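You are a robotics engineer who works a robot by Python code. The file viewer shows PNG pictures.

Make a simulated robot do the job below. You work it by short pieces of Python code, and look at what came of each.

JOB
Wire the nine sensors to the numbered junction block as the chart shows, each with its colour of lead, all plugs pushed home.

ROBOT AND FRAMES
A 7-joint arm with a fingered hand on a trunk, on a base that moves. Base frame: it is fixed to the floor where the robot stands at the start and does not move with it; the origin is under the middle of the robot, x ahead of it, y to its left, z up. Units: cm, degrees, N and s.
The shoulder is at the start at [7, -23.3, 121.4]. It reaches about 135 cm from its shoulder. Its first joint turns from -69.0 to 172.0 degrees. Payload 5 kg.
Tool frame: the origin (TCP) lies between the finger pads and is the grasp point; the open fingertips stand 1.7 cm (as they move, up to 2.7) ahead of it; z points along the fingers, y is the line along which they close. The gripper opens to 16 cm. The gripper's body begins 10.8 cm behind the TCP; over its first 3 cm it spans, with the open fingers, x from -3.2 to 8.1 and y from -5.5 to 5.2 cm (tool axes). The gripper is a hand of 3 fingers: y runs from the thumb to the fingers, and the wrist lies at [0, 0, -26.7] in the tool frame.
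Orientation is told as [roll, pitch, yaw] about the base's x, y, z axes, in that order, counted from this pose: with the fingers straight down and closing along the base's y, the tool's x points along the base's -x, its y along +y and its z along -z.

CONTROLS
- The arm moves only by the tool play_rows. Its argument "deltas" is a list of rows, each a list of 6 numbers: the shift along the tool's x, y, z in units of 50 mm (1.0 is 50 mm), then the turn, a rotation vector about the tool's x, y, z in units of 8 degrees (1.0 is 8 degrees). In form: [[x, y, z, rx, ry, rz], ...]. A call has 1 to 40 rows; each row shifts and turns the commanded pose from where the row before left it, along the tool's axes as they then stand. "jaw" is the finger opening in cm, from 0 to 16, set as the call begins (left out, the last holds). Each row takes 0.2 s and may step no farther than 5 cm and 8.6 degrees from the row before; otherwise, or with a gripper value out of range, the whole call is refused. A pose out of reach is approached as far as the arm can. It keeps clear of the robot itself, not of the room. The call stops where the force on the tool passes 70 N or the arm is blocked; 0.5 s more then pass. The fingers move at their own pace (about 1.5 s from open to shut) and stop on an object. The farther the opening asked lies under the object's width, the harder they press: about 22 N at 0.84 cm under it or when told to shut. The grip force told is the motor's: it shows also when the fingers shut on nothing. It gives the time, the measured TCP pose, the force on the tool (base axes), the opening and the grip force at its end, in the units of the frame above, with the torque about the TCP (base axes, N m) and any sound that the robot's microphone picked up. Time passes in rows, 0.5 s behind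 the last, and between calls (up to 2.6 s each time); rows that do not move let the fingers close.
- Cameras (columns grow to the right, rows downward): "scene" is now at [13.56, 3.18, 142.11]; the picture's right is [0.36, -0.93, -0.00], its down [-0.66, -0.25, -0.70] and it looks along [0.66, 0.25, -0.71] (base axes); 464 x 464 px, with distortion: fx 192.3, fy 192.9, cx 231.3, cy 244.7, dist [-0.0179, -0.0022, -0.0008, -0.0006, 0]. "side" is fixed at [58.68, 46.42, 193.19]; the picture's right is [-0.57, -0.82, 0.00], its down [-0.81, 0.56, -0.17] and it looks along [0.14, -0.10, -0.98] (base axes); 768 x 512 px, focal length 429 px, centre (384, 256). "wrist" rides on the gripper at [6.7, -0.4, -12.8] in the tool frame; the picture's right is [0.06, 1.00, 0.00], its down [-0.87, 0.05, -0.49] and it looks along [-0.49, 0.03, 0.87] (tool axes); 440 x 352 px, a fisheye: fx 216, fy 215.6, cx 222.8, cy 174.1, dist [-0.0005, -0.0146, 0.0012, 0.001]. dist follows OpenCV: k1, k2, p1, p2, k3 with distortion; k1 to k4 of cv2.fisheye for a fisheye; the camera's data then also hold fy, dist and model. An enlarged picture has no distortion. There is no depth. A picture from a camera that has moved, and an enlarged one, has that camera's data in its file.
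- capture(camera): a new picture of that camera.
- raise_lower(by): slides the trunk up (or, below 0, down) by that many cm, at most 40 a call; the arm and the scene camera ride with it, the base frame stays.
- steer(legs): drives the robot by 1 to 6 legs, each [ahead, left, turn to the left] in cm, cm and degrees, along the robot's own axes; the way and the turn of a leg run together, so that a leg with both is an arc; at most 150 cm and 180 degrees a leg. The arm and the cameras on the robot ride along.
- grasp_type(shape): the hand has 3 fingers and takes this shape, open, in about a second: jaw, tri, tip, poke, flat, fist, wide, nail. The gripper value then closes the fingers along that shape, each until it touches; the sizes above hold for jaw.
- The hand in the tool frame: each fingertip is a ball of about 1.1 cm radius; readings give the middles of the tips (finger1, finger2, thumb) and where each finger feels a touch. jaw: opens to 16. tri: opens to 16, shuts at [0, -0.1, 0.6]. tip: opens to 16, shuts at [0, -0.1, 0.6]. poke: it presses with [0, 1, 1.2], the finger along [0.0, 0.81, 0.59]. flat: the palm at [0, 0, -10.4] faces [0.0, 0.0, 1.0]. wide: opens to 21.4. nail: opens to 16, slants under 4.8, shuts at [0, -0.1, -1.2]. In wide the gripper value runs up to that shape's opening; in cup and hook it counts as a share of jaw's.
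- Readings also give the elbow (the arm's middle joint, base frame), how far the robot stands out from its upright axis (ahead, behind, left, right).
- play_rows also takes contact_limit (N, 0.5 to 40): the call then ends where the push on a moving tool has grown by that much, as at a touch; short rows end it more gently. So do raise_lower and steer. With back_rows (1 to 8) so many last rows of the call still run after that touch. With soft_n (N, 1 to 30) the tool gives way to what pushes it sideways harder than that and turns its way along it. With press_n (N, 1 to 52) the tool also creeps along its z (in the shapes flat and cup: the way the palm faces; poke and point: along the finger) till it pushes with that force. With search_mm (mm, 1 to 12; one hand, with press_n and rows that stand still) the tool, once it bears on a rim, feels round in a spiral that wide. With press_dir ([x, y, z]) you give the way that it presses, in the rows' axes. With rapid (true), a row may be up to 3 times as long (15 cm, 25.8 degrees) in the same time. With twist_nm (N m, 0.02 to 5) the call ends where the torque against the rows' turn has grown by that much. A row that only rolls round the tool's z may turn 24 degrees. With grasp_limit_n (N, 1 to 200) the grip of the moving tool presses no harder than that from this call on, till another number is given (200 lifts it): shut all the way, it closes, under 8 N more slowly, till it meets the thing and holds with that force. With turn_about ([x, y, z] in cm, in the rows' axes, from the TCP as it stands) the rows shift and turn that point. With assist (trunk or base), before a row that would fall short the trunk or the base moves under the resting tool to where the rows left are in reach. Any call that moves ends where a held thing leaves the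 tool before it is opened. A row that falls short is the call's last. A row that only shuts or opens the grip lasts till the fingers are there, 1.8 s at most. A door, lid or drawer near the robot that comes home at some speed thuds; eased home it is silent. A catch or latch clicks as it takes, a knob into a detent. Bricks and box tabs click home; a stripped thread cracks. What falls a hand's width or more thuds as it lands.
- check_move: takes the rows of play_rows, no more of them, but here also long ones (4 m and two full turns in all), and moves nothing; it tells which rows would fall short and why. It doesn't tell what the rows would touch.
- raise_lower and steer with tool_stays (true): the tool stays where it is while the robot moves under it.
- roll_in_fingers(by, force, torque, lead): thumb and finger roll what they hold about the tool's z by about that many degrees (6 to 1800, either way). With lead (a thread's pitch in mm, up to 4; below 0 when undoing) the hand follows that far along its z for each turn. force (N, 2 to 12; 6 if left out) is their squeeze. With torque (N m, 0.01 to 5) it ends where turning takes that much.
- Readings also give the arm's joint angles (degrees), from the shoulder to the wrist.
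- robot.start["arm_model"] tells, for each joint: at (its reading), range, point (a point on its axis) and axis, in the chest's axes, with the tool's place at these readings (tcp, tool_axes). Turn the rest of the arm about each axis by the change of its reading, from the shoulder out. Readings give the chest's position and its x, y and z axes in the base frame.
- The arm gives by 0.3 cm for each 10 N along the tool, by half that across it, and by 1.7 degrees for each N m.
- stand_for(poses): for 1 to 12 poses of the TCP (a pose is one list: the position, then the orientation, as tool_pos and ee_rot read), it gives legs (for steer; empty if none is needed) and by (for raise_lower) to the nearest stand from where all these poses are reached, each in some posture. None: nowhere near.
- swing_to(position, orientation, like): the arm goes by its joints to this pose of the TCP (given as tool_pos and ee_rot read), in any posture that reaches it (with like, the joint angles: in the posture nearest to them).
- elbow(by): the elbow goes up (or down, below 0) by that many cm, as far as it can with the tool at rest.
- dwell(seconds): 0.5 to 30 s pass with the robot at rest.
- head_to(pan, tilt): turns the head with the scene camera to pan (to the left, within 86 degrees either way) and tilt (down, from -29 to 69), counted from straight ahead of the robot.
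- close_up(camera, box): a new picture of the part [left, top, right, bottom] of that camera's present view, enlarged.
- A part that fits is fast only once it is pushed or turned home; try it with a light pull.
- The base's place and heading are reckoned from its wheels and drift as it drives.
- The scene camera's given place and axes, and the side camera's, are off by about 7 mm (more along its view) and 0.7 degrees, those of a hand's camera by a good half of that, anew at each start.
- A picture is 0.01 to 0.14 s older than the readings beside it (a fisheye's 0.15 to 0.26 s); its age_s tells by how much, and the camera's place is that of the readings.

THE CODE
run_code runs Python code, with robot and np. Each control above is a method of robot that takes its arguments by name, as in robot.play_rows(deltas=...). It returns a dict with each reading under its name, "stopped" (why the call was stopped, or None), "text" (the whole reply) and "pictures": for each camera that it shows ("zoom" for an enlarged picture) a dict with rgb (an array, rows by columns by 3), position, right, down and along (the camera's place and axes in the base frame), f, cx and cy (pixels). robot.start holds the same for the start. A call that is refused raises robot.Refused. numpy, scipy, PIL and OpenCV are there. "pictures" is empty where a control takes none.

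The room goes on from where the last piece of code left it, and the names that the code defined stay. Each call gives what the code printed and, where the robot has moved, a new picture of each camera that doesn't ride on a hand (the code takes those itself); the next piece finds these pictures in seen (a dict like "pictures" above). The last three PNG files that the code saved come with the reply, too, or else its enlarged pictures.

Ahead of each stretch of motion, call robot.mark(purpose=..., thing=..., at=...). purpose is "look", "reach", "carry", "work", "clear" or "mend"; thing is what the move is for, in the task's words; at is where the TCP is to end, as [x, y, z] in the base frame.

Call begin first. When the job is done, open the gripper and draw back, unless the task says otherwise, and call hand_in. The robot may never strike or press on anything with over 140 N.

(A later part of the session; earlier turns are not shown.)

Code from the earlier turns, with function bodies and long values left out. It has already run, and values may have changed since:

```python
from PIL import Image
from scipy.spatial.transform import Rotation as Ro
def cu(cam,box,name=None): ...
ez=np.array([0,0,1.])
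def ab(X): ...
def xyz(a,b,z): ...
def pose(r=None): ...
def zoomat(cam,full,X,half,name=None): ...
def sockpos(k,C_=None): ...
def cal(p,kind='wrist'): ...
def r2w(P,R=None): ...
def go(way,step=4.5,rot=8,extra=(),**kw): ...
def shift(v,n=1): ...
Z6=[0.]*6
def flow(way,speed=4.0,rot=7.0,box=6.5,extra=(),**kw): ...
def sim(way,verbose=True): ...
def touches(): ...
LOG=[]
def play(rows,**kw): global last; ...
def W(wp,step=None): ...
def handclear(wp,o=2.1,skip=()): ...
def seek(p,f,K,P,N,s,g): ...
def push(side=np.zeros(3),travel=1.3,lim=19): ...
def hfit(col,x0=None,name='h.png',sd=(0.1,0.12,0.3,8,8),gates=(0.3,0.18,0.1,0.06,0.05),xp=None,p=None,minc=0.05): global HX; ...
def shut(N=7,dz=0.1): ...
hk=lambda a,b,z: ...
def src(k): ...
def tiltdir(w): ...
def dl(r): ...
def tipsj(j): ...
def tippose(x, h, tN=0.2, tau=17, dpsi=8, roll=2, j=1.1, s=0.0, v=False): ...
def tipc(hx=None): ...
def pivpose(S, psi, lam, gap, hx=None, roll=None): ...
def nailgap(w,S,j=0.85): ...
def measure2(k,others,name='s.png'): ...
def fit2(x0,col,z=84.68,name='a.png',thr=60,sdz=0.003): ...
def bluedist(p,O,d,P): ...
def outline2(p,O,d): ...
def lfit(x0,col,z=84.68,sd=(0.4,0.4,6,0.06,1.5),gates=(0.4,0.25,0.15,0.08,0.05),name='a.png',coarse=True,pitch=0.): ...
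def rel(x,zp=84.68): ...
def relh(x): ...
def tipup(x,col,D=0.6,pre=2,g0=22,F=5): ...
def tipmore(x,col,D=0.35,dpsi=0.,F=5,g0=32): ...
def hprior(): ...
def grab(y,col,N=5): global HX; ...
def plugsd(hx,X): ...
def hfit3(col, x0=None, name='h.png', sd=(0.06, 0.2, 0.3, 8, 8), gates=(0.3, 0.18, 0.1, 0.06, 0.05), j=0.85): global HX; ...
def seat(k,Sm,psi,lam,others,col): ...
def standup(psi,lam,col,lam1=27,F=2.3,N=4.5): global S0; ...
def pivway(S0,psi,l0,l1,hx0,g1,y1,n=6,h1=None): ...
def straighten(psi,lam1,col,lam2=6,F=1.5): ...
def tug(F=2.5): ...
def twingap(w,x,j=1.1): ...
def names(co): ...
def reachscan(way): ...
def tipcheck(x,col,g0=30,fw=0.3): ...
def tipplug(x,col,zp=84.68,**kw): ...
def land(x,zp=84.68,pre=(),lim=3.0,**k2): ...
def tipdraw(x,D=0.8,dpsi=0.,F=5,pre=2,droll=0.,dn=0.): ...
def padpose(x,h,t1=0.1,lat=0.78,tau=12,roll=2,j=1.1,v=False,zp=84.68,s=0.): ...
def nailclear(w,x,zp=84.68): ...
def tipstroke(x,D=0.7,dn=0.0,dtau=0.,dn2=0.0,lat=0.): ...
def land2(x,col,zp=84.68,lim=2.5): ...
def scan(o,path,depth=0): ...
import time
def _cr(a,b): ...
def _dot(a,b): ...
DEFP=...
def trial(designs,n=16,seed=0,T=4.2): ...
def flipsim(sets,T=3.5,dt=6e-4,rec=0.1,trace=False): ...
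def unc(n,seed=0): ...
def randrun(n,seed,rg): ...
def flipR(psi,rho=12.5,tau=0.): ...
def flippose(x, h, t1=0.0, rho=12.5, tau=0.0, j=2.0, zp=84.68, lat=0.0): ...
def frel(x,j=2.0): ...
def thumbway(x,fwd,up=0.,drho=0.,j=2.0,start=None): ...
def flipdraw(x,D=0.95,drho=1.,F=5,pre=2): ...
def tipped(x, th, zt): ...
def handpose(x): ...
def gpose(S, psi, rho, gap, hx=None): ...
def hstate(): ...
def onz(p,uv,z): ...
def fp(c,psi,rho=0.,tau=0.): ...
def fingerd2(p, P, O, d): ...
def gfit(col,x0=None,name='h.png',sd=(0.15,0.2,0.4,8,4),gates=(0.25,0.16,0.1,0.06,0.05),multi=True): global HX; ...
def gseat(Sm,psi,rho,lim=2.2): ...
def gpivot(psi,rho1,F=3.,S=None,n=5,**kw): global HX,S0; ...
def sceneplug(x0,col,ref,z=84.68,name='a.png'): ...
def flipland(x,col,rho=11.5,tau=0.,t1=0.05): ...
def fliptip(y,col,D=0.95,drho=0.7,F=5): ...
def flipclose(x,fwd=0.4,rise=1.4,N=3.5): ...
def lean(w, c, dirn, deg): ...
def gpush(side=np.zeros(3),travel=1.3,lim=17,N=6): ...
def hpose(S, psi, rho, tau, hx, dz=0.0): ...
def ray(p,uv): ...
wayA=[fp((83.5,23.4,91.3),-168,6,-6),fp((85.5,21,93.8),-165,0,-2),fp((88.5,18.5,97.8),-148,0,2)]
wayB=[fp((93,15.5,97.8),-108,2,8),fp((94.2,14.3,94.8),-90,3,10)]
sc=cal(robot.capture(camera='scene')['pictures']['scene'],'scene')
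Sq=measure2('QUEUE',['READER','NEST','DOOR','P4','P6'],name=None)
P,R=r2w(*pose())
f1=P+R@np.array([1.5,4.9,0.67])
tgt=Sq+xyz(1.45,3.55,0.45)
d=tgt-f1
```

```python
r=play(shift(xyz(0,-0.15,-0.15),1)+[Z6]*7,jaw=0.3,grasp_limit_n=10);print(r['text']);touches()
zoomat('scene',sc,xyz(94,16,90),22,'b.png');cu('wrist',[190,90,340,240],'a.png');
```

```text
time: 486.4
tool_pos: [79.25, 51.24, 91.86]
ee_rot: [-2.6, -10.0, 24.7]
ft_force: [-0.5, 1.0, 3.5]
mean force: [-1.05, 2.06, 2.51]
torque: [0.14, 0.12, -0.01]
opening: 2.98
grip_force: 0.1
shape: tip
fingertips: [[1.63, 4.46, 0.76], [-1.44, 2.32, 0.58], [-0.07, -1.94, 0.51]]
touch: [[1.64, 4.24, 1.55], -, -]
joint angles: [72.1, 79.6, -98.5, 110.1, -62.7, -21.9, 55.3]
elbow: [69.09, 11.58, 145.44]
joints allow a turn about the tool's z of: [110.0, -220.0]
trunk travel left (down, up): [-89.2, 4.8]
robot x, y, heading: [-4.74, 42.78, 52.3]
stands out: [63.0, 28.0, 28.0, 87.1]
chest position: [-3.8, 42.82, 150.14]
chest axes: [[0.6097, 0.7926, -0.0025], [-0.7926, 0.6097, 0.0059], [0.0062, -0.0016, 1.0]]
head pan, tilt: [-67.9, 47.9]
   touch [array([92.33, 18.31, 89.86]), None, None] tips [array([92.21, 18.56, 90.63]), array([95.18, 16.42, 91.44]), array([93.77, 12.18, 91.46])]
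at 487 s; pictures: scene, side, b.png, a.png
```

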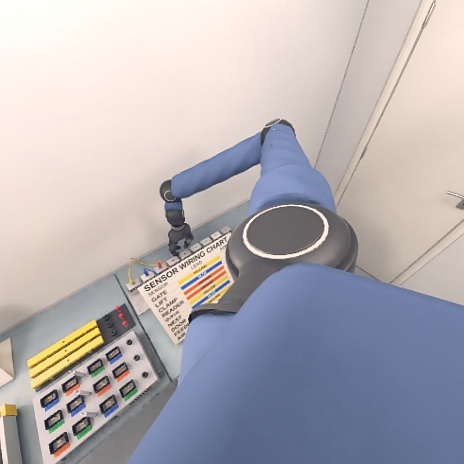

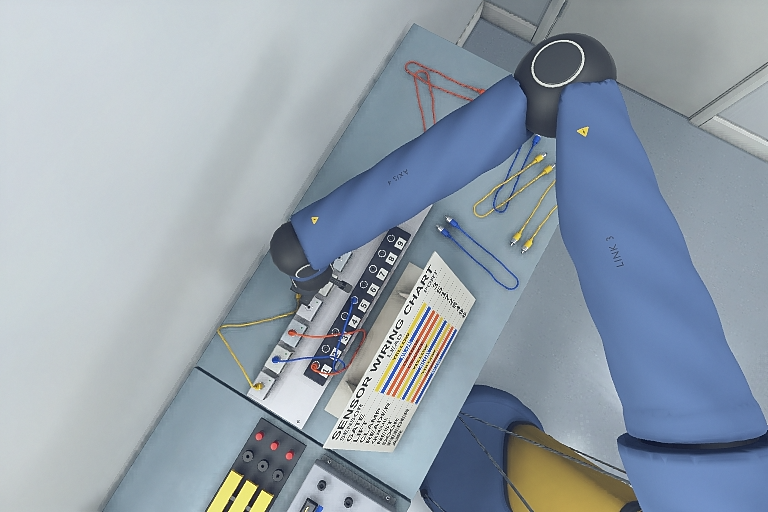

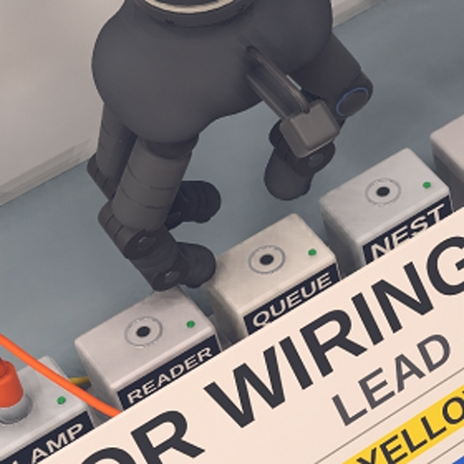

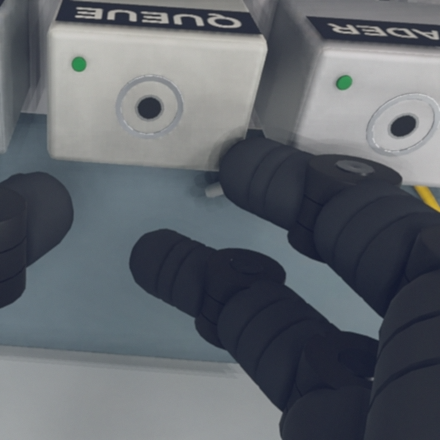

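```python
DEFP.update(dl=0.,ts=0.9,dy1=0.,dy2=0.,dl3=0.,dy3=0.,frz=1.,rho=12.,jaw=2.0,draw=0.95,fwd=0.3,up=0.15,rise=1.3,lim=4.,N=5.,N2=0.,kp=45.,t1=0.05,dzs=0.)
def flipsim(sets,T=3.7,dt=6e-4,rec=0.1):
    B=len(sets);p={k:np.array([s.get(k,v) for s in sets],float) for k,v in DEFP.items()};Z=np.array([0,0,1.]);m=4e-4;I=m*1.6
    c=np.tile([-1.5,0,0.73],(B,1));d=np.tile([1.,0,0],(B,1));u=np.tile([0,0,1.],(B,1));v=np.zeros((B,3));w=np.zeros((B,3))
    Rb=Ro.from_euler('x',p['tau'][:,None],degrees=True).as_matrix()
    def handR(rho,yaw):
        a=np.radians(rho);c_,s_=np.cos(a),np.sin(a);o=0*a;M=Rb@np.stack([np.c_[o,-c_,s_],np.c_[o-1,o,o],np.c_[o,-s_,-c_]],1);a=np.radians(yaw)[:,None]
        return np.stack([np.cos(a)*M[:,0]-np.sin(a)*M[:,1],np.sin(a)*M[:,0]+np.cos(a)*M[:,1],M[:,2]],1)
    own=np.array([0,1,2,1,2,0]);off=np.array([[0,0,0],[0,0,0],[0,0,0],[0,.7,-.57],[0,.7,-.57],[0,-.12,1.2]]);S=6
    rad=np.stack([p['rt'],p['rf'],p['rf'],p['rf'],p['rf'],0.08+0*p['rt']],1)
    ci=np.array([0,1,2,3,4,5, 1,2,3,4, 0,5]);pc=np.array([0]*6+[1]*4+[2]*2);C=len(ci)+3;nail=ci==5
    mu=np.c_[np.where(nail,0.15,p['mu'][:,None]),np.tile(p['mut'][:,None],3)];kk=np.c_[np.where(nail,150,np.where(ci==3,0.5,np.where(ci==4,0.5,1))*p['kp'][:,None]),200+np.zeros((B,3))];tor=np.c_[np.where(nail,0.01,p['tors'][:,None]+0.01),0.03+np.zeros((B,3))]
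    G=np.stack([own[ci]==i for i in range(3)]).astype(float);rc=rad[:,ci]
    br=np.zeros((B,C,3));bt=np.zeros((B,C));q=np.tile(p['jaw'][:,None]/2,3);T0_=np.array([[0,-1.18,.5],[1.5,1.06,.61],[-1.5,1.06,.61]]);sg=np.array([[0,-1,0],[0,1,0],[0,1,0.]])
    tips=lambda q:T0_+sg*q[...,None]
    ref=tips(q)[:,0].copy();A0=np.c_[-p['t1'],-p['lat'],0.73+np.sqrt((0.73+np.sqrt(p['rt']**2-np.minimum(p['t1'],0)**2))**2-p['lat']**2)];dz=np.zeros(B);Fh=np.zeros((B,3));Xo=None;out=[];Ftab=np.zeros(B);Fg=np.zeros((B,3));t0,t1_,t2=0.3,1.2,1.8;defl=np.zeros((B,3));met=np.zeros(B,bool)
    d0=np.c_[np.cos(np.radians(p['pre'])),np.sin(np.radians(p['pre'])),0*dz];V=np.zeros((B,S,3))
    for it in range(int(T/dt)):
        t=it*dt;s1=min(max((t-t0)/(t1_-t0),0),1);ss=np.clip((t-p['ts'])/(1.7-p['ts']),0,1);tl=t-t2-p['lag'];s3=np.clip(tl/p['tf'],0,1);s2=np.clip((tl-p['tf'])/p['trise'],0,1)
        if t<t2: dz+=dt*(0.2 if t>t0 else 1.2)*(Fh[:,2]+Ftab-p['N'])
        R=handR(p['rho']+p['rho1']*s1+p['rho2']*s3+p['rho3']*s2,p['yaw']+p['dy1']*s1+p['dy2']*ss+p['dy3']*s3)
        if t>t2:
            met|=Fg[:,1:].sum(1)>0.4;fs=np.clip(p['lim']-Fg[:,1:].sum(1),-0.3,1);sp=np.c_[np.clip(p['lim']-Fg[:,0],-0.3,1)*np.where(met|(Fg[:,0]<0.3),1,1-p['frz']),np.where(Fg[:,1:]>0.3,fs[:,None],1)]
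            q=np.maximum(q-dt*p['vclose'][:,None]/2*sp,-0.6)
        defl+=dt/0.03*((Fh+Ftab[:,None]*Z)/np.array([45,45,22.])-defl)
        A=A0+defl+np.c_[p['draw']*s1+p['fwd']*s3,-p['dl']*ss-p['dl3']*s3,dz+p['dzs']*ss+p['up']*s3+p['rise']*s2+np.clip((tl-p['tf']-p['trise'])*2,0,1.2)]
        X=A[:,None]+(tips(q)[:,own]+off-ref[:,None])@R.transpose(0,2,1);V=V if Xo is None else (X-Xo)/dt;Xo=X
        Ftab=(np.maximum(-X[:,1:3,2]-(R[:,2]@np.array([0,-0.22,1.25]))[:,None],0)*100).sum(1)
        O=c+1.5*d;Y=X-O[:,None];tt=-_dot(Y,d[:,None]);Yr=Y+tt[...,None]*d[:,None];rr=np.sqrt(_dot(Yr,Yr))+1e-9;er=Yr/rr[...,None]
        T3,R3,E3=tt[:,ci],rr[:,ci],er[:,ci]
        tn=np.where(pc==0,np.clip(T3,0,3),np.where(pc==1,np.clip(T3,3,6),np.clip(T3,-p['pin'][:,None],0)));rn=np.where(pc==0,np.minimum(R3,0.73),np.where(pc==1,0.2+p['cone'][:,None]*np.clip(0.23-0.14*(tn-3),0,1),0));dist=np.hypot(T3-tn,R3-rn)+1e-9
        n=-((R3-rn)[...,None]*E3-(T3-tn)[...,None]*d[:,None])/dist[...,None];pen=rc-dist+0.25*(pc==2)
        Pc=X[:,ci]+n*(rc-pen/2)[...,None]
        dn=-Z+d[:,2:3]*d;dn/=np.sqrt(_dot(dn,dn))[:,None]+1e-9;Pt=np.stack([O+0.73*dn,O-3*d+0.73*dn,O+p['pin'][:,None]*d-0.25*Z],1)
        Pc=np.concatenate([Pc,Pt],1);n=np.concatenate([n,np.tile(Z,(B,3,1))],1);pen=np.concatenate([pen,-Pt[...,2]],1);r=Pc-c[:,None]
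        vr=v[:,None]+_cr(w[:,None],r);vr[:,:-3]-=V[:,ci];fn=np.maximum(kk*pen-0.05*_dot(vr,n),0)*(pen>0)
        br+=vr*dt*kk[...,None];br-=_dot(br,n)[...,None]*n;bt+=_dot(w[:,None],n)*dt*kk*0.3
        k_=1/np.maximum(1,np.hypot(np.sqrt(_dot(br,br))/(mu*fn+1e-9),bt/(tor*fn+1e-9)));br*=k_[...,None];bt*=k_
        F=fn[...,None]*n-br;M=(_cr(r,F)-bt[...,None]*n).sum(1);Fs=G@F[:,:-3];Fh=-Fs.sum(1);Fg=np.abs(_dot(Fs,R[:,None,:,1]))
        fc=-0.03*Z-0.01*p['kc'][:,None]*(O-4*d-[-4,0,0.73]);Ft=F.sum(1)-0.1*Z+fc
        M+=_cr(-2.5*d,fc)+p['kc'][:,None]*(_cr(d,d0)+0.5*d*(u[:,1]*d[:,0]-u[:,0]*d[:,1])[:,None])
        v+=dt*(Ft-0.01*v)/m;w+=dt*(M-0.015*w)/I;c+=dt*v;d+=dt*_cr(w,d);u+=dt*_cr(w,u);d/=np.sqrt(_dot(d,d))[:,None];u-=_dot(u,d)[:,None]*d;u/=np.sqrt(_dot(u,u))[:,None]
        if it%int(round(rec/dt))==0 or it==int(T/dt)-1:
            e2=np.cross(d,[0,1.,0]);e2/=np.linalg.norm(e2,axis=1)[:,None];e1=np.cross(d,e2);dt_=np.einsum('bij,bi->bj',R,d)
            out.append(np.c_[t+0*dz,np.degrees(np.arctan2(-d[:,2],d[:,0])),np.degrees(np.arcsin(d[:,1])),tt[:,0],tt[:,2],_dot(Y[:,2],e2),_dot(Y[:,0],e1),_dot(Y[:,2],e1),Fg[:,0],Fg[:,1],90-np.degrees(np.arccos(_dot(er[:,0],er[:,2])))/2,Ftab,np.degrees(np.arctan2(-dt_[:,1],dt_[:,2])),np.degrees(np.arcsin(dt_[:,0])),Pt[:,2,2]])
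    return np.array(out)
t_=time.time();o=flipsim([{},dict(dl=0.9),dict(dl=1.3),dict(lat=-0.25,yaw=3,dl=1.4)]);print(time.time()-t_)
print('t pitch yaw t_th t_f2 up_f2 lat_th lat_f2 Fth Ff1 delta Ftab beta alpha pinz')
for i in range(4): print(o[[8,12,15,17,20,22,24,27,30,-1],i])
```

```text
9.496593952178955
t pitch yaw t_th t_f2 up_f2 lat_th lat_f2 Fth Ff1 delta Ftab beta alpha pinz
[[ 0.8  19.75  0.    0.37  3.92 -0.6   0.   -1.5   0.97  0.   34.21  0.   58.25  0.    0.19]
 [ 1.2  32.38  0.    0.5   3.45 -1.29  0.   -1.5   1.08  0.   24.64  0.   45.62  0.   -0.  ]
 [ 1.5  32.3   0.    0.49  3.45 -1.3   0.   -1.5   1.22  0.   24.55  0.   45.7   0.   -0.  ]
 [ 1.7  32.28  0.    0.49  3.44 -1.3   0.   -1.5   1.27  0.   24.53  0.   45.72  0.   -0.  ]
 [ 2.   32.68  0.    0.41  3.13 -1.07  0.   -1.5   0.81  0.   27.22  0.   45.32  0.   -0.  ]
 [ 2.2  33.5   0.    0.29  2.65 -0.76  0.   -1.5   1.49  0.6  31.53  0.   44.5   0.   -0.  ]
 [ 2.4  42.65  0.    0.8   2.41 -0.69  0.   -1.5   3.53  1.62 32.63  0.   35.35  0.   -0.  ]
 [ 2.71 51.1   0.    1.2   2.29 -0.65  0.   -1.5   3.96  2.01 33.27  0.   26.9   0.    0.17]
 [ 3.01 51.15  0.    1.2   2.29 -0.65  0.   -1.5   3.96  2.   33.28  0.   26.85  0.    0.65]
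 [ 3.7  51.19  0.    1.2   2.29 -0.65  0.   -1.5   3.97  2.01 33.29  0.   26.81  0.    1.83]]
[[  0.8   19.75   0.     0.37   3.92  -0.6    0.    -1.5    0.97   0.    34.21   0.    58.25   0.     0.19]
 [  1.2   32.43   2.66   0.48   3.36  -1.3    0.17  -1.47   1.06   0.    21.52   0.    45.57  -2.66  -0.  ]
 [  1.5   32.63   4.63   0.39   3.2   -1.34   0.37  -1.37   1.14   0.    16.83   0.    45.37  -4.63  -0.  ]
 [  1.7   32.82   6.44   0.32   3.07  -1.38   0.52  -1.3    1.08   0.    13.25   0.35  45.18  -6.44  -0.  ]
 [  2.    33.07   7.17   0.2    2.7   -1.15   0.57  -1.25   0.4    0.    14.49   0.    44.93  -7.17   0.01]
 [  2.2   34.1   12.48   0.25   2.19  -0.84   0.51  -1.46   0.98   0.11  21.89   0.    43.9  -12.48   0.  ]
 [  2.4   44.13  13.52   0.79   1.94  -0.78   0.38  -1.44   3.55   0.67  24.5    0.    33.87 -13.52  -0.  ]
 [  2.71  49.3   13.1    1.02   1.87  -0.75   0.31  -1.43   3.97   0.86  26.13   0.    28.7  -13.1    0.29]
 [  3.01  49.32  13.09   1.02   1.88  -0.75   0.3   -1.43   3.96   0.85  26.14   0.    28.68 -13.09   0.78]
 [  3.7   49.39  13.08   1.02   1.87  -0.75   0.3   -1.43   3.98   0.85  26.17   0.    28.61 -13.08   1.96]]
[[  0.8   19.75   0.     0.37   3.92  -0.6    0.    -1.5    0.97   0.    34.21   0.    58.25   0.     0.19]
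 [  1.2   32.47   3.26   0.47   3.33  -1.3    0.25  -1.42   1.04   0.    19.6    0.    45.53  -3.26  -0.  ]
 [  1.5   31.63   6.5    0.29   3.09  -1.32   0.57  -1.26   0.85   0.    12.51   0.59  46.37  -6.5    0.02]
 [  1.7   25.11  11.24   0.09   3.05  -0.98   0.73  -1.39   0.15   0.    15.51   3.63  52.89 -11.24   0.14]
 [  2.    22.35  18.42   0.21   2.62  -0.66   0.86  -1.53   2.62   1.01  18.85   0.    55.65 -18.42   0.19]
 [  2.2   27.    22.22   0.63   2.43  -0.69   0.88  -1.47   3.62   0.47  17.3    0.    51.   -22.22   0.13]
 [  2.4   36.02  26.37   1.22   2.3   -0.76   0.78  -1.43   3.5    0.31  17.99   0.    41.98 -26.37   0.03]
 [  2.71  37.03  26.66   1.27   2.28  -0.76   0.76  -1.43   3.98   0.47  18.22   0.    40.97 -26.66   0.47]
 [  3.01  37.06  26.66   1.28   2.28  -0.76   0.76  -1.43   3.96   0.46  18.23   0.    40.94 -26.66   0.95]
 [  3.7   37.09  26.71   1.28   2.28  -0.76   0.76  -1.43   3.97   0.48  18.23   0.    40.91 -26.71   2.13]]
[[ 0.8  19.19 -2.22  0.37  4.05 -0.6  -0.25 -1.39  0.96  0.   37.56  0.   58.74  5.05  0.2 ]
 [ 1.2  32.48 -1.11  0.45  3.49 -1.33 -0.03 -1.26  1.07  0.   22.15  0.   45.45  3.64 -0.  ]
 [ 1.5  32.69  1.93  0.33  3.29 -1.36  0.22 -1.16  1.12  0.   16.65  0.   45.33  0.6  -0.  ]
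 [ 1.7  32.9   4.61  0.24  3.12 -1.39  0.42 -1.1   0.91  0.   12.26  0.75 45.19 -2.09 -0.  ]
 [ 2.   33.78  7.59  0.19  2.72 -1.19  0.44 -1.2   0.57  0.   15.42  0.   44.4  -5.1  -0.  ]
 [ 2.2  33.98 11.39  0.15  2.29 -0.88  0.33 -1.45  0.3   0.   24.25  0.   44.31 -8.89  0.  ]
 [ 2.4  43.71 10.3   0.68  2.04 -0.79  0.17 -1.44  3.24  0.91 27.84  0.   34.62 -8.13 -0.  ]
 [ 2.71 51.57  9.29  1.03  1.94 -0.75  0.09 -1.44  3.97  1.3  29.81  0.   26.77 -7.42  0.21]
 [ 3.01 51.6   9.28  1.03  1.94 -0.75  0.09 -1.44  3.97  1.29 29.82  0.   26.74 -7.41  0.7 ]
 [ 3.7  51.67  9.26  1.04  1.93 -0.75  0.09 -1.44  3.97  1.29 29.84  0.   26.68 -7.4   1.88]]
at 487 s; pictures: none, as the robot has not moved
```

```python
def wide(yaw=25,lat0=1.45,clr=0.15,**k):
    y=np.radians(yaw);D=(lat0+1.5*np.cos(y))/np.sin(y);rho=np.degrees(np.arcsin((1.08-clr)/D));rho2=np.degrees(np.arcsin((1.08-clr)/4.0))-rho
    return dict(dict(yaw=yaw,jaw=D-2.24,rho=rho,rho2=rho2,tf=(D-4.0)/1.3+0.45,fwd=0.,up=0.03,vclose=2.6,t1=0.,rise=1.3),**k)
ds=[wide(22),wide(25),wide(28),wide(31),wide(25,lat=0.25,lat0=1.3),wide(28,lat=0.25,lat0=1.3)]
for d_ in ds: print({k:round(float(v),2) for k,v in d_.items()})
t_=time.time();o=flipsim(ds,T=6.6);print(time.time()-t_)
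print('t pitch yaw t_th t_f2 up_f2 lat_th lat_f2 Fth Ff1 delta Ftab beta alpha pinz')
for i in range(len(ds)):
    k=int((1.9+ds[i]['tf'])*10);print(o[[17,k-6,k-3,k,k+3,k+6,k+10,-1],i])
```

```text
{'yaw': 22.0, 'jaw': 5.34, 'rho': 7.04, 'rho2': 6.4, 'tf': 3.21, 'fwd': 0.0, 'up': 0.03, 'vclose': 2.6, 't1': 0.0, 'rise': 1.3}
{'yaw': 25.0, 'jaw': 4.41, 'rho': 8.04, 'rho2': 5.4, 'tf': 2.49, 'fwd': 0.0, 'up': 0.03, 'vclose': 2.6, 't1': 0.0, 'rise': 1.3}
{'yaw': 28.0, 'jaw': 3.67, 'rho': 9.05, 'rho2': 4.39, 'tf': 1.92, 'fwd': 0.0, 'up': 0.03, 'vclose': 2.6, 't1': 0.0, 'rise': 1.3}
{'yaw': 31.0, 'jaw': 3.07, 'rho': 10.08, 'rho2': 3.36, 'tf': 1.46, 'fwd': 0.0, 'up': 0.03, 'vclose': 2.6, 't1': 0.0, 'rise': 1.3}
{'yaw': 25.0, 'jaw': 4.05, 'rho': 8.5, 'rho2': 4.95, 'tf': 2.21, 'fwd': 0.0, 'up': 0.03, 'vclose': 2.6, 't1': 0.0, 'rise': 1.3, 'lat': 0.25}
{'yaw': 28.0, 'jaw': 3.35, 'rho': 9.58, 'rho2': 3.87, 'tf': 1.67, 'fwd': 0.0, 'up': 0.03, 'vclose': 2.6, 't1': 0.0, 'rise': 1.3, 'lat': 0.25}
11.310508012771606
t pitch yaw t_th t_f2 up_f2 lat_th lat_f2 Fth Ff1 delta Ftab beta alpha pinz
[[ 1.7  32.43  0.    0.43  6.23 -3.18 -0.    1.42  0.85  0.   12.07  0.   48.54 18.43 -0.  ]
 [ 4.51 32.43  0.    0.44  3.64 -1.5  -0.    0.18  1.21  0.    3.39  0.   43.33 18.43 -0.  ]
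 [ 4.81 32.43  0.    0.44  3.61 -1.53 -0.    0.17  1.25  0.    3.25  0.   42.73 18.43 -0.  ]
 [ 5.11 32.43  0.    0.44  3.58 -1.56 -0.    0.17  1.2   0.    3.12  0.   42.13 18.43 -0.  ]
 [ 5.41 30.54 -1.3   0.65  3.79 -1.27  0.03  0.21  0.2   0.    5.18  0.   43.81 20.09  0.07]
 [ 5.71 35.68 -2.56  1.17  3.79 -1.27  0.14  0.22  0.36  0.    7.24  0.   38.18 20.2   0.16]
 [ 6.11 44.62 -3.32  1.89  3.76 -1.27  0.35  0.24  1.27  0.   10.89  0.   28.82 18.65  0.25]
 [ 6.6  50.04 -3.94  2.22  3.68 -1.28  0.46  0.23  3.97  0.   12.79  0.   23.18 17.68  0.73]]
[[ 1.7  32.43  0.    0.43  5.43 -2.67 -0.    1.42  0.93  0.   13.97  0.   46.93 20.9  -0.  ]
 [ 3.71 32.83 -0.51  0.49  3.55 -1.41  0.02  0.38  3.71  0.    7.8   0.   42.45 21.3  -0.01]
 [ 4.01 33.24 -1.31  0.51  3.47 -1.43  0.02  0.39  4.1   0.    7.94  0.   41.16 21.97 -0.01]
 [ 4.31 34.1  -2.32  0.52  3.38 -1.48  0.02  0.42  4.14  0.    8.22  0.   39.33 22.73 -0.02]
 [ 4.61 38.49 -3.45  0.81  3.3  -1.52  0.07  0.43  3.47  0.    8.95  0.   34.25 22.63 -0.01]
 [ 4.91 46.78 -5.07  1.33  3.17 -1.57  0.19  0.42  3.07  0.   10.73  0.   25.23 21.61 -0.  ]
 [ 5.31 61.5  -7.2   1.96  2.82 -1.57  0.42  0.4   3.54  0.   14.14  0.    9.88 18.27  0.08]
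 [ 6.6  62.07 -7.28  1.98  2.8  -1.56  0.43  0.4   3.97  0.   14.32  0.    9.31 18.13  1.  ]]
[[ 1.7  32.43  0.    0.43  4.81 -2.27 -0.    1.41  1.    0.   15.89  0.   45.21 23.35 -0.  ]
 [ 3.21 33.06 -0.85  0.51  3.47 -1.37  0.02  0.59  4.18  0.   12.01  0.   41.3  23.99 -0.01]
 [ 3.51 34.4  -2.91  0.52  3.32 -1.42  0.03  0.65  4.2   0.   12.73  0.   38.55 25.57 -0.02]
 [ 3.81 37.82 -6.16  0.56  3.   -1.48  0.08  0.72  3.94  0.   14.31  0.   33.11 27.61 -0.02]
 [ 4.11 51.32 -5.14  0.87  2.36 -1.53  0.37  0.67  1.73  0.   17.89  0.   19.69 21.8  -0.  ]
 [ 4.41 61.14 -9.75  1.34  2.18 -1.47  0.64  0.77  1.68  0.   24.18  0.    8.08 21.89  0.05]
 [ 4.81  0.46  1.33  0.78  3.48  2.09  1.85  1.53  0.    0.   88.72  0.   76.04 26.67  0.49]
 [ 6.6  -0.01  1.42  1.89  3.44  2.96  2.43  1.53  0.    0.   85.52  0.   76.56 26.58  0.48]]
[[  1.7   32.43   0.     0.43   4.3   -1.95  -0.     1.4    1.08   0.    17.84   0.    43.37  25.77  -0.  ]
 [  2.71  32.58  -0.17   0.44   3.48  -1.34   0.     0.8    1.6    0.    15.39   0.    41.3   25.88  -0.  ]
 [  3.01  36.57  -6.24   0.53   3.01  -1.35   0.09   0.94   3.81   0.    18.91   0.    34.06  30.29  -0.02]
 [  3.31  40.31 -12.99   0.54   2.52  -1.25   0.25   1.07   3.89   0.    24.4    0.    26.26  35.12  -0.02]
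 [  3.61  -3.06   4.43  -0.25   2.87   0.92   1.62   1.48   0.     0.    84.37   0.    79.96  26.52   0.68]
 [  3.91  -0.     1.97   0.07   2.82   1.42   1.75   1.57   0.     0.    86.13   0.    76.56  29.03   0.48]
 [  4.31  -0.     1.97   0.51   2.82   2.13   2.     1.57   0.     0.    89.78   0.    76.56  29.03   0.48]
 [  6.6   -0.     1.97   1.23   2.82   3.03   2.4    1.57   0.     0.    85.98   0.    76.56  29.03   0.48]]
[[ 1.7  32.47  3.79  0.43  5.22 -2.52  0.26  1.21  0.86  0.   17.22  0.   47.38 17.21 -0.  ]
 [ 3.51 33.06  3.28  0.5   3.5  -1.4   0.29  0.41  4.17  0.   13.04  0.   43.07 17.57 -0.01]
 [ 3.81 33.7   2.59  0.51  3.42 -1.45  0.29  0.44  4.12  0.   13.35  0.   41.58 18.08 -0.01]
 [ 4.11 34.61  1.87  0.52  3.31 -1.49  0.31  0.47  4.13  0.   13.9   0.   39.79 18.55 -0.02]
 [ 4.41 47.54  2.71  0.87  2.67 -1.6   0.56  0.53  0.85  0.   18.1   0.   27.13 14.01 -0.  ]
 [ 4.71 49.88  0.76  1.13  2.64 -1.49  0.91  0.79  0.39  0.   28.9   0.   24.19 15.09  0.28]
 [ 5.11 -0.01  1.67  0.69  3.54  2.08  1.83  1.42  0.    0.   89.46  0.   76.56 23.33  0.48]
 [ 6.6  -0.01  1.67  2.04  3.54  2.89  2.41  1.42  0.    0.   84.78  0.   76.56 23.33  0.48]]
[[ 1.7  32.47  3.79  0.43  4.63 -2.14  0.26  1.24  0.92  0.   19.44  0.   45.74 19.69 -0.  ]
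 [ 2.91 32.54  3.72  0.43  3.55 -1.39  0.26  0.64  1.18  0.   16.65  0.   43.33 19.73 -0.  ]
 [ 3.21 34.5   1.88  0.51  3.32 -1.41  0.31  0.68  4.16  0.   18.12  0.   40.09 20.96 -0.02]
 [ 3.51 41.25  4.7   0.61  2.76 -1.48  0.68  0.74  2.6   0.   24.97  0.   33.52 16.23 -0.02]
 [ 3.81 -0.04  2.23 -0.07  2.98  0.85  1.86  1.67  0.    0.   83.18  0.   76.6  25.77  0.48]
 [ 4.11 -0.    1.98  0.26  2.97  1.34  2.01  1.67  0.    0.   86.97  0.   76.56 26.02  0.48]
 [ 4.51 -0.    1.98  0.71  2.97  2.04  2.24  1.67  0.    0.   89.19  0.   76.56 26.02  0.48]
 [ 6.6  -0.    1.98  1.43  2.97  2.97  2.59  1.67  0.    0.   85.71  0.   76.56 26.02  0.48]]
at 487 s; pictures: none, as the robot has not moved
```

```python
def nar(lat,e0,dl,**k): return dict(dict(lat=lat,yaw=np.degrees(np.arctan((-lat+e0)/4.2)),dl=dl,ts=1.1,draw=0.85,t1=0.03,rho=11.5,fwd=0.1,up=0.03,tf=0.6,vclose=2.6),**k)
def outs(lat,lat0,D,dl,**k):
    y=np.arcsin((lat0-lat)/np.hypot(D,1.5))+np.arctan2(1.5,D);return dict(dict(lat=lat,yaw=np.degrees(y),jaw=D-2.24,rho=np.degrees(np.arcsin(0.9/D)),rho2=np.degrees(np.arcsin(0.9/4.0)-np.arcsin(0.9/D)),dl=dl,ts=1.1,draw=0.85,t1=0.,fwd=0.05,up=0.03,tf=(D-4)/1.3+0.45,vclose=2.6),**k)
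ds=[nar(-0.5,-0.1,1.0),nar(-0.7,-0.15,1.2),nar(-0.7,-0.15,1.6),nar(-0.85,-0.2,1.7),outs(0.5,1.7,4.5,-1.2),outs(0.5,1.7,5.0,-1.4),outs(0.3,1.6,5.3,-1.0),outs(0.6,1.75,4.5,-1.8),outs(0.,1.4,6.0,-0.6),wide(24,lat=-0.3,lat0=1.45)]
t_=time.time();o=flipsim(ds,T=6.2);print(time.time()-t_)
print('t pitch yaw t_th t_f2 up_f2 lat_th lat_f2 Fth Ff1 delta Ftab beta alpha pinz')
for i in range(len(ds)):
    print({k:round(float(v),2) for k,v in ds[i].items()});k=int((1.9+ds[i]['tf'])*10);print(o[[11,17,k,k+5,-1],i])
```

```text
18.27004837989807
t pitch yaw t_th t_f2 up_f2 lat_th lat_f2 Fth Ff1 delta Ftab beta alpha pinz
{'lat': -0.5, 'yaw': 5.44, 'dl': 1.0, 'ts': 1.1, 'draw': 0.85, 't1': 0.03, 'rho': 11.5, 'fwd': 0.1, 'up': 0.03, 'tf': 0.6, 'vclose': 2.6}
[[ 1.1  26.65 -7.95  0.49  3.99 -1.11 -0.54 -1.17  1.05  0.   32.37  0.   51.39 12.81  0.09]
 [ 1.7  32.74 -5.55  0.36  3.52 -1.38 -0.26 -1.06  1.31  0.   23.02  0.   45.35 10.12 -0.  ]
 [ 2.5  35.72 -3.02  0.43  2.65 -0.79 -0.36 -1.45  4.12  2.05 36.81  0.   42.49  7.43 -0.02]
 [ 3.01 49.38 -3.94  1.09  2.48 -0.78 -0.3  -1.45  3.91  2.55 35.67  0.   28.71  7.47  0.1 ]
 [ 6.2  49.64 -3.93  1.1   2.47 -0.78 -0.29 -1.45  3.98  2.58 35.66  0.   28.44  7.44  1.75]]
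{'lat': -0.7, 'yaw': 7.46, 'dl': 1.2, 'ts': 1.1, 'draw': 0.85, 't1': 0.03, 'rho': 11.5, 'fwd': 0.1, 'up': 0.03, 'tf': 0.6, 'vclose': 2.6}
[[  1.1   22.13 -10.4    0.36   4.09  -0.97  -0.85  -1.14   0.9    0.    39.42   0.    55.66  17.29   0.17]
 [  1.7   26.5  -12.59   0.2    3.74  -1.14  -0.75  -0.93   0.58   0.    31.9    2.91  51.03  19.24   0.11]
 [  2.5   35.78 -16.7    0.48   2.9   -1.01  -0.92  -1.33   4.01   3.27  42.4    0.    41.13  22.7   -0.  ]
 [  3.01  40.73 -17.77   0.74   2.85  -1.    -0.86  -1.35   3.98   3.64  41.4    0.    35.91  23.34   0.57]
 [  6.2   40.81 -17.79   0.74   2.85  -1.    -0.86  -1.35   3.98   3.65  41.38   0.    35.82  23.36   2.23]]
{'lat': -0.7, 'yaw': 7.46, 'dl': 1.6, 'ts': 1.1, 'draw': 0.85, 't1': 0.03, 'rho': 11.5, 'fwd': 0.1, 'up': 0.03, 'tf': 0.6, 'vclose': 2.6}
[[  1.1   22.13 -10.41   0.36   4.09  -0.97  -0.85  -1.13   0.91   0.    39.39   0.    55.66  17.3    0.17]
 [  1.7   28.45 -12.38   0.17   3.62  -1.21  -0.67  -0.89   0.47   0.    29.02   3.26  49.04  18.91   0.09]
 [  2.5   23.87 -14.46   0.39   3.52  -0.77  -1.01  -1.28   3.82   2.51  47.14   0.    53.64  21.25   0.15]
 [  3.01  35.17 -21.65   1.24   3.6   -0.84  -0.92  -1.19   3.98   3.52  43.3    0.    41.31  27.67   0.35]
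 [  6.2   35.23 -21.72   1.25   3.6   -0.84  -0.92  -1.19   3.98   3.51  43.27   0.    41.24  27.74   2.01]]
{'lat': -0.85, 'yaw': 8.8, 'dl': 1.7, 'ts': 1.1, 'draw': 0.85, 't1': 0.03, 'rho': 11.5, 'fwd': 0.1, 'up': 0.03, 'tf': 0.6, 'vclose': 2.6}
[[ 1.1   9.58 -7.59  0.22  4.39 -0.24 -1.09 -1.39  0.49  0.77 58.86  2.52 68.6  16.26  0.35]
 [ 1.7  10.38 -1.07  0.15  4.24 -0.11 -0.51 -1.28  1.06  0.   51.45  0.   67.97  9.72  0.32]
 [ 2.5  12.   -3.3   0.27  3.73  0.05 -0.53 -1.29  3.92  1.32 55.28  0.   66.25 11.9   0.3 ]
 [ 3.01 20.31 -5.39  1.36  3.75  0.25 -0.41 -1.3   1.33  0.75 57.02  0.   57.68 13.62  0.21]
 [ 6.2  -0.01 -1.59  1.6   2.85  3.18 -0.09 -1.39  0.    0.   78.98  0.   78.51 10.38  0.48]]
{'lat': 0.5, 'yaw': 33.09, 'jaw': 2.26, 'rho': 11.54, 'rho2': 1.47, 'dl': -1.2, 'ts': 1.1, 'draw': 0.85, 't1': 0.0, 'fwd': 0.05, 'up': 0.03, 'tf': 0.83, 'vclose': 2.6}
[[ 1.1  27.72  8.31  0.48  4.12 -1.33  0.54  1.16  0.55  0.   29.73  0.   48.94 20.92  0.08]
 [ 1.7  33.02  4.29  0.23  3.53 -1.55  0.21  1.1   0.82  0.   21.09  0.94 42.22 23.19 -0.  ]
 [ 2.71 -0.    1.67 -0.41  2.43  0.44  1.66  1.64  0.    0.   80.65  0.2  77.05 31.42  0.48]
 [ 3.21 -0.    1.68  0.15  1.99  1.31  1.96  1.33  0.    0.   88.22  0.   77.   31.41  0.48]
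 [ 6.2  -0.    1.68  0.36  1.99  3.04  2.09  1.32  0.    0.   85.91  0.   77.   31.41  0.48]]
{'lat': 0.5, 'yaw': 29.99, 'jaw': 2.76, 'rho': 10.37, 'rho2': 2.63, 'dl': -1.4, 'ts': 1.1, 'draw': 0.85, 't1': 0.0, 'fwd': 0.05, 'up': 0.03, 'tf': 1.22, 'vclose': 2.6}
[[ 1.1  27.72  8.32  0.48  4.56 -1.56  0.54  1.11  0.49  0.   26.82  0.   50.65 18.21  0.08]
 [ 1.7  33.06  3.53  0.2   3.89 -1.8   0.13  1.06  0.61  0.   17.35  1.87 43.84 21.4  -0.  ]
 [ 3.11 -0.    1.51 -0.09  2.58  0.44  1.9   1.64  0.    0.   82.86  0.08 77.03 28.48  0.48]
 [ 3.61 -0.    1.56  0.48  2.35  1.28  2.15  1.46  0.    0.   88.47  0.   77.   28.43  0.48]
 [ 6.2  -0.    1.56  0.76  2.35  2.99  2.31  1.46  0.    0.   85.65  0.   77.   28.43  0.48]]
{'lat': 0.3, 'yaw': 29.45, 'jaw': 3.06, 'rho': 9.78, 'rho2': 3.23, 'dl': -1.0, 'ts': 1.1, 'draw': 0.85, 't1': 0.0, 'fwd': 0.05, 'up': 0.03, 'tf': 1.45, 'vclose': 2.6}
[[ 1.1  28.75  4.54  0.49  4.71 -1.7   0.3   1.22  0.69  0.   22.85  0.   49.29 21.15  0.06]
 [ 1.7  32.71  0.08  0.32  4.21 -1.95 -0.1   1.15  1.    0.   13.6   0.   43.84 24.36 -0.  ]
 [ 3.31 46.84 -8.33  0.54  2.28 -1.47  0.18  0.71  4.23  0.   16.04  0.   22.77 27.32 -0.02]
 [ 3.81 64.26 -5.13  1.06  1.73 -1.47  0.57  0.66  3.86  0.   21.77  0.    7.34 16.89  0.18]
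 [ 6.2  64.47 -5.22  1.07  1.73 -1.47  0.58  0.66  3.97  0.   21.92  0.    7.1  16.88  1.9 ]]
{'lat': 0.6, 'yaw': 32.47, 'jaw': 2.26, 'rho': 11.54, 'rho2': 1.47, 'dl': -1.8, 'ts': 1.1, 'draw': 0.85, 't1': 0.0, 'fwd': 0.05, 'up': 0.03, 'tf': 0.83, 'vclose': 2.6}
[[ 1.1  25.42  9.96  0.42  4.19 -1.24  0.7   1.15  0.39  0.   33.24  0.   51.84 19.37  0.12]
 [ 1.7  30.18  7.35  0.04  3.54 -1.35  0.29  0.94  0.26  0.   21.87  3.65 46.27 20.63  0.05]
 [ 2.71 -0.    0.92  0.19  2.74  0.44  1.84  1.64  0.    0.   82.88  0.68 77.05 31.55  0.48]
 [ 3.21 -0.    1.5   0.69  2.31  1.29  2.08  1.3   0.    0.   86.7   0.   77.   30.96  0.48]
 [ 6.2  -0.    1.5   0.69  2.31  3.02  2.08  1.3   0.    0.   85.79  0.   77.   30.96  0.48]]
{'lat': 0.0, 'yaw': 27.12, 'jaw': 3.76, 'rho': 8.63, 'rho2': 4.38, 'dl': -0.6, 'ts': 1.1, 'draw': 0.85, 't1': 0.0, 'fwd': 0.05, 'up': 0.03, 'tf': 1.99, 'vclose': 2.6}
[[  1.1   28.78   0.01   0.48   5.21  -2.01  -0.     1.36   0.87   0.    17.02   0.    49.69  23.54   0.05]
 [  1.7   32.5   -3.46   0.42   4.8   -2.33  -0.32   1.31   1.06   0.     9.54   0.    44.76  25.94  -0.  ]
 [  3.81  39.74 -10.11   0.57   2.91  -1.58  -0.28   0.48   3.99   0.     3.82   0.    30.51  30.09  -0.02]
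 [  4.31  59.82  -8.59   1.1    2.09  -1.6    0.02   0.23   3.46   0.     4.4    0.    10.65  21.07   0.06]
 [  6.2   60.41  -8.63   1.13   2.07  -1.59   0.03   0.22   3.97   0.     4.44   0.    10.07  20.86   1.84]]
{'yaw': 24.0, 'jaw': 4.69, 'rho': 7.71, 'rho2': 5.74, 'tf': 2.71, 'fwd': 0.0, 'up': 0.03, 'vclose': 2.6, 't1': 0.0, 'rise': 1.3, 'lat': -0.3}
[[  1.1   31.87  -5.02   0.53   5.68  -2.79  -0.3    1.57   1.01   0.     9.7    0.    46.79  25.09   0.01]
 [  1.7   32.48  -4.66   0.43   5.54  -2.86  -0.32   1.52   1.16   0.     8.65   0.    46.23  24.59  -0.  ]
 [  4.61  34.7   -7.73   0.53   3.31  -1.55  -0.32   0.28   3.94   0.     0.26   0.    37.27  27.02  -0.02]
 [  5.11  47.02 -10.84   1.29   3.12  -1.62  -0.21   0.17   3.06   0.     0.51   0.    23.24  26.37  -0.  ]
 [  6.2   60.62 -11.57   1.79   2.73  -1.61  -0.05   0.     3.97   0.     0.74   0.     9.28  22.25   1.18]]
at 487 s; pictures: none, as the robot has not moved
```

```python
import re
def outs(lat,lat0,D,**k):
    y=np.arcsin((lat0-lat)/np.hypot(D,1.5))+np.arctan2(1.5,D);cl=k.pop('clr',0.15);h=1.08-cl-0.27*lat**2
    return dict(dict(lat=lat,yaw=np.degrees(y),jaw=D-2.24,rho=np.degrees(np.arcsin(h/D)),rho2=np.degrees(np.arcsin(h/4.0)-np.arcsin(h/D)),dl=0.,ts=1.1,draw=0.9,t1=0.,fwd=0.05,up=0.03,tf=(D-4)/1.3+0.55,vclose=2.6),**k)
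def unc(n,seed=0):
    g=np.random.default_rng(seed);U=g.uniform
    return [dict(mu=U(.48,.7),mut=U(.27,.45),tors=U(.18,.4),kc=U(.4,2.0),pre=U(-15,15),cone=g.integers(2),pin=U(.6,.75),rt=U(1.06,1.14),rf=U(.94,1.02),dt1=U(-.1,.1),dlat=U(-.12,.12),dyaw=U(-2.5,2.5),vclose=U(2.2,3.2),lag=U(0,0.15)) for _ in range(n)]
DS=[];RS=[]
def randrun(n,seed,rg,T=5.6):
    g=np.random.default_rng(100+seed);sets=[]
    for u in unc(n,seed):
        d={k:g.uniform(*v) for k,v in rg.items()};dd=dict(d);s=outs(dd.pop('lat'),dd.pop('lat0'),dd.pop('D'),**{k:v for k,v in dd.items() if k!='dtf'});s['tf']+=d.get('dtf',0);s.update(u);s['t1']+=u['dt1'];s['lat']+=u['dlat'];s['yaw']+=u['dyaw'];s['des']=d;sets.append(s)
    t_=time.time();o=flipsim(sets,T=T);print(time.time()-t_);DS.extend(sets);RS.extend(list(o.transpose(1,0,2)))
def report(rg,extra=()):
    E=np.array([r[-1] for r in RS]);A=np.array([r[17] for r in RS]);ok=(E[:,8]>1.5)&(E[:,10]<18);print('n',len(E),'ok',ok.mean(),'tipped',(A[:,1]>25).mean())
    for k in list(rg)+list(extra):
        x=np.array([s['des'][k] if k in rg else s[k] for s in DS]);i=np.argsort(x);print('%-6s'%k,[('%.2f: tip %.2f ok %.2f d %.0f tf %.1f th %.1f'%(x[j].mean(),(A[j,1]>25).mean(),ok[j].mean(),np.median((E[j,6]+E[j,7])[ok[j]])*17,np.median(E[j][ok[j],4]),np.median(E[j][ok[j],3]))) for j in np.array_split(i,3)])
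RG=dict(lat=(-0.65,0.05),lat0=(0.95,1.45),D=(4.8,6.4),dl=(-0.6,0.2),dl3=(-0.4,0.2),tau=(-4,8),dtf=(0,0.4))
randrun(300,1,RG);report(RG,['mu','mut','tors','kc','cone'])
```

```text
42.57887530326843
n 300 ok 0.3566666666666667 tipped 0.49
lat    ['-0.52: tip 0.15 ok 0.20 d 5 tf 2.9 th 1.4', '-0.30: tip 0.51 ok 0.41 d 7 tf 3.3 th 1.8', '-0.06: tip 0.81 ok 0.46 d 8 tf 3.1 th 1.8']
lat0   ['1.04: tip 0.42 ok 0.41 d 5 tf 3.3 th 1.9', '1.18: tip 0.52 ok 0.38 d 4 tf 3.3 th 1.8', '1.36: tip 0.53 ok 0.28 d 10 tf 2.9 th 1.7']
D      ['5.07: tip 0.48 ok 0.21 d 10 tf 2.1 th 1.2', '5.55: tip 0.52 ok 0.37 d 8 tf 3.2 th 1.8', '6.10: tip 0.47 ok 0.49 d 3 tf 3.4 th 1.9']
dl     ['-0.48: tip 0.32 ok 0.33 d 2 tf 3.4 th 1.8', '-0.20: tip 0.50 ok 0.43 d 5 tf 3.3 th 1.8', '0.06: tip 0.65 ok 0.31 d 10 tf 2.4 th 1.4']
dl3    ['-0.29: tip 0.43 ok 0.39 d 6 tf 3.0 th 1.7', '-0.07: tip 0.53 ok 0.36 d 7 tf 3.2 th 1.8', '0.11: tip 0.51 ok 0.32 d 7 tf 3.2 th 1.9']
tau    ['-2.15: tip 0.57 ok 0.40 d 7 tf 2.4 th 1.4', '1.60: tip 0.65 ok 0.44 d 8 tf 3.2 th 1.8', '5.98: tip 0.25 ok 0.23 d 5 tf 3.5 th 2.0']
dtf    ['0.06: tip 0.51 ok 0.38 d 7 tf 3.3 th 1.8', '0.19: tip 0.45 ok 0.35 d 4 tf 3.2 th 1.8', '0.33: tip 0.51 ok 0.34 d 7 tf 2.4 th 1.4']
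mu     ['0.52: tip 0.52 ok 0.30 d 11 tf 2.9 th 1.8', '0.59: tip 0.34 ok 0.31 d 7 tf 3.4 th 1.9', '0.66: tip 0.61 ok 0.46 d 5 tf 3.2 th 1.8']
mut    ['0.30: tip 0.51 ok 0.34 d 9 tf 3.2 th 1.9', '0.36: tip 0.44 ok 0.36 d 4 tf 3.3 th 1.7', '0.42: tip 0.52 ok 0.37 d 7 tf 2.8 th 1.8']
tors   ['0.22: tip 0.46 ok 0.30 d 7 tf 3.2 th 1.8', '0.29: tip 0.53 ok 0.40 d 6 tf 3.2 th 1.8', '0.37: tip 0.48 ok 0.37 d 7 tf 3.1 th 1.9']
kc     ['0.69: tip 0.55 ok 0.34 d 7 tf 2.3 th 1.3', '1.19: tip 0.50 ok 0.37 d 7 tf 3.2 th 1.9', '1.72: tip 0.42 ok 0.36 d 6 tf 3.4 th 1.8']
cone   ['0.00: tip 0.56 ok 0.41 d 8 tf 3.1 th 1.8', '0.39: tip 0.50 ok 0.37 d 5 tf 3.0 th 1.7', '1.00: tip 0.41 ok 0.29 d 6 tf 3.3 th 1.8']
at 487 s; pictures: none, as the robot has not moved
```

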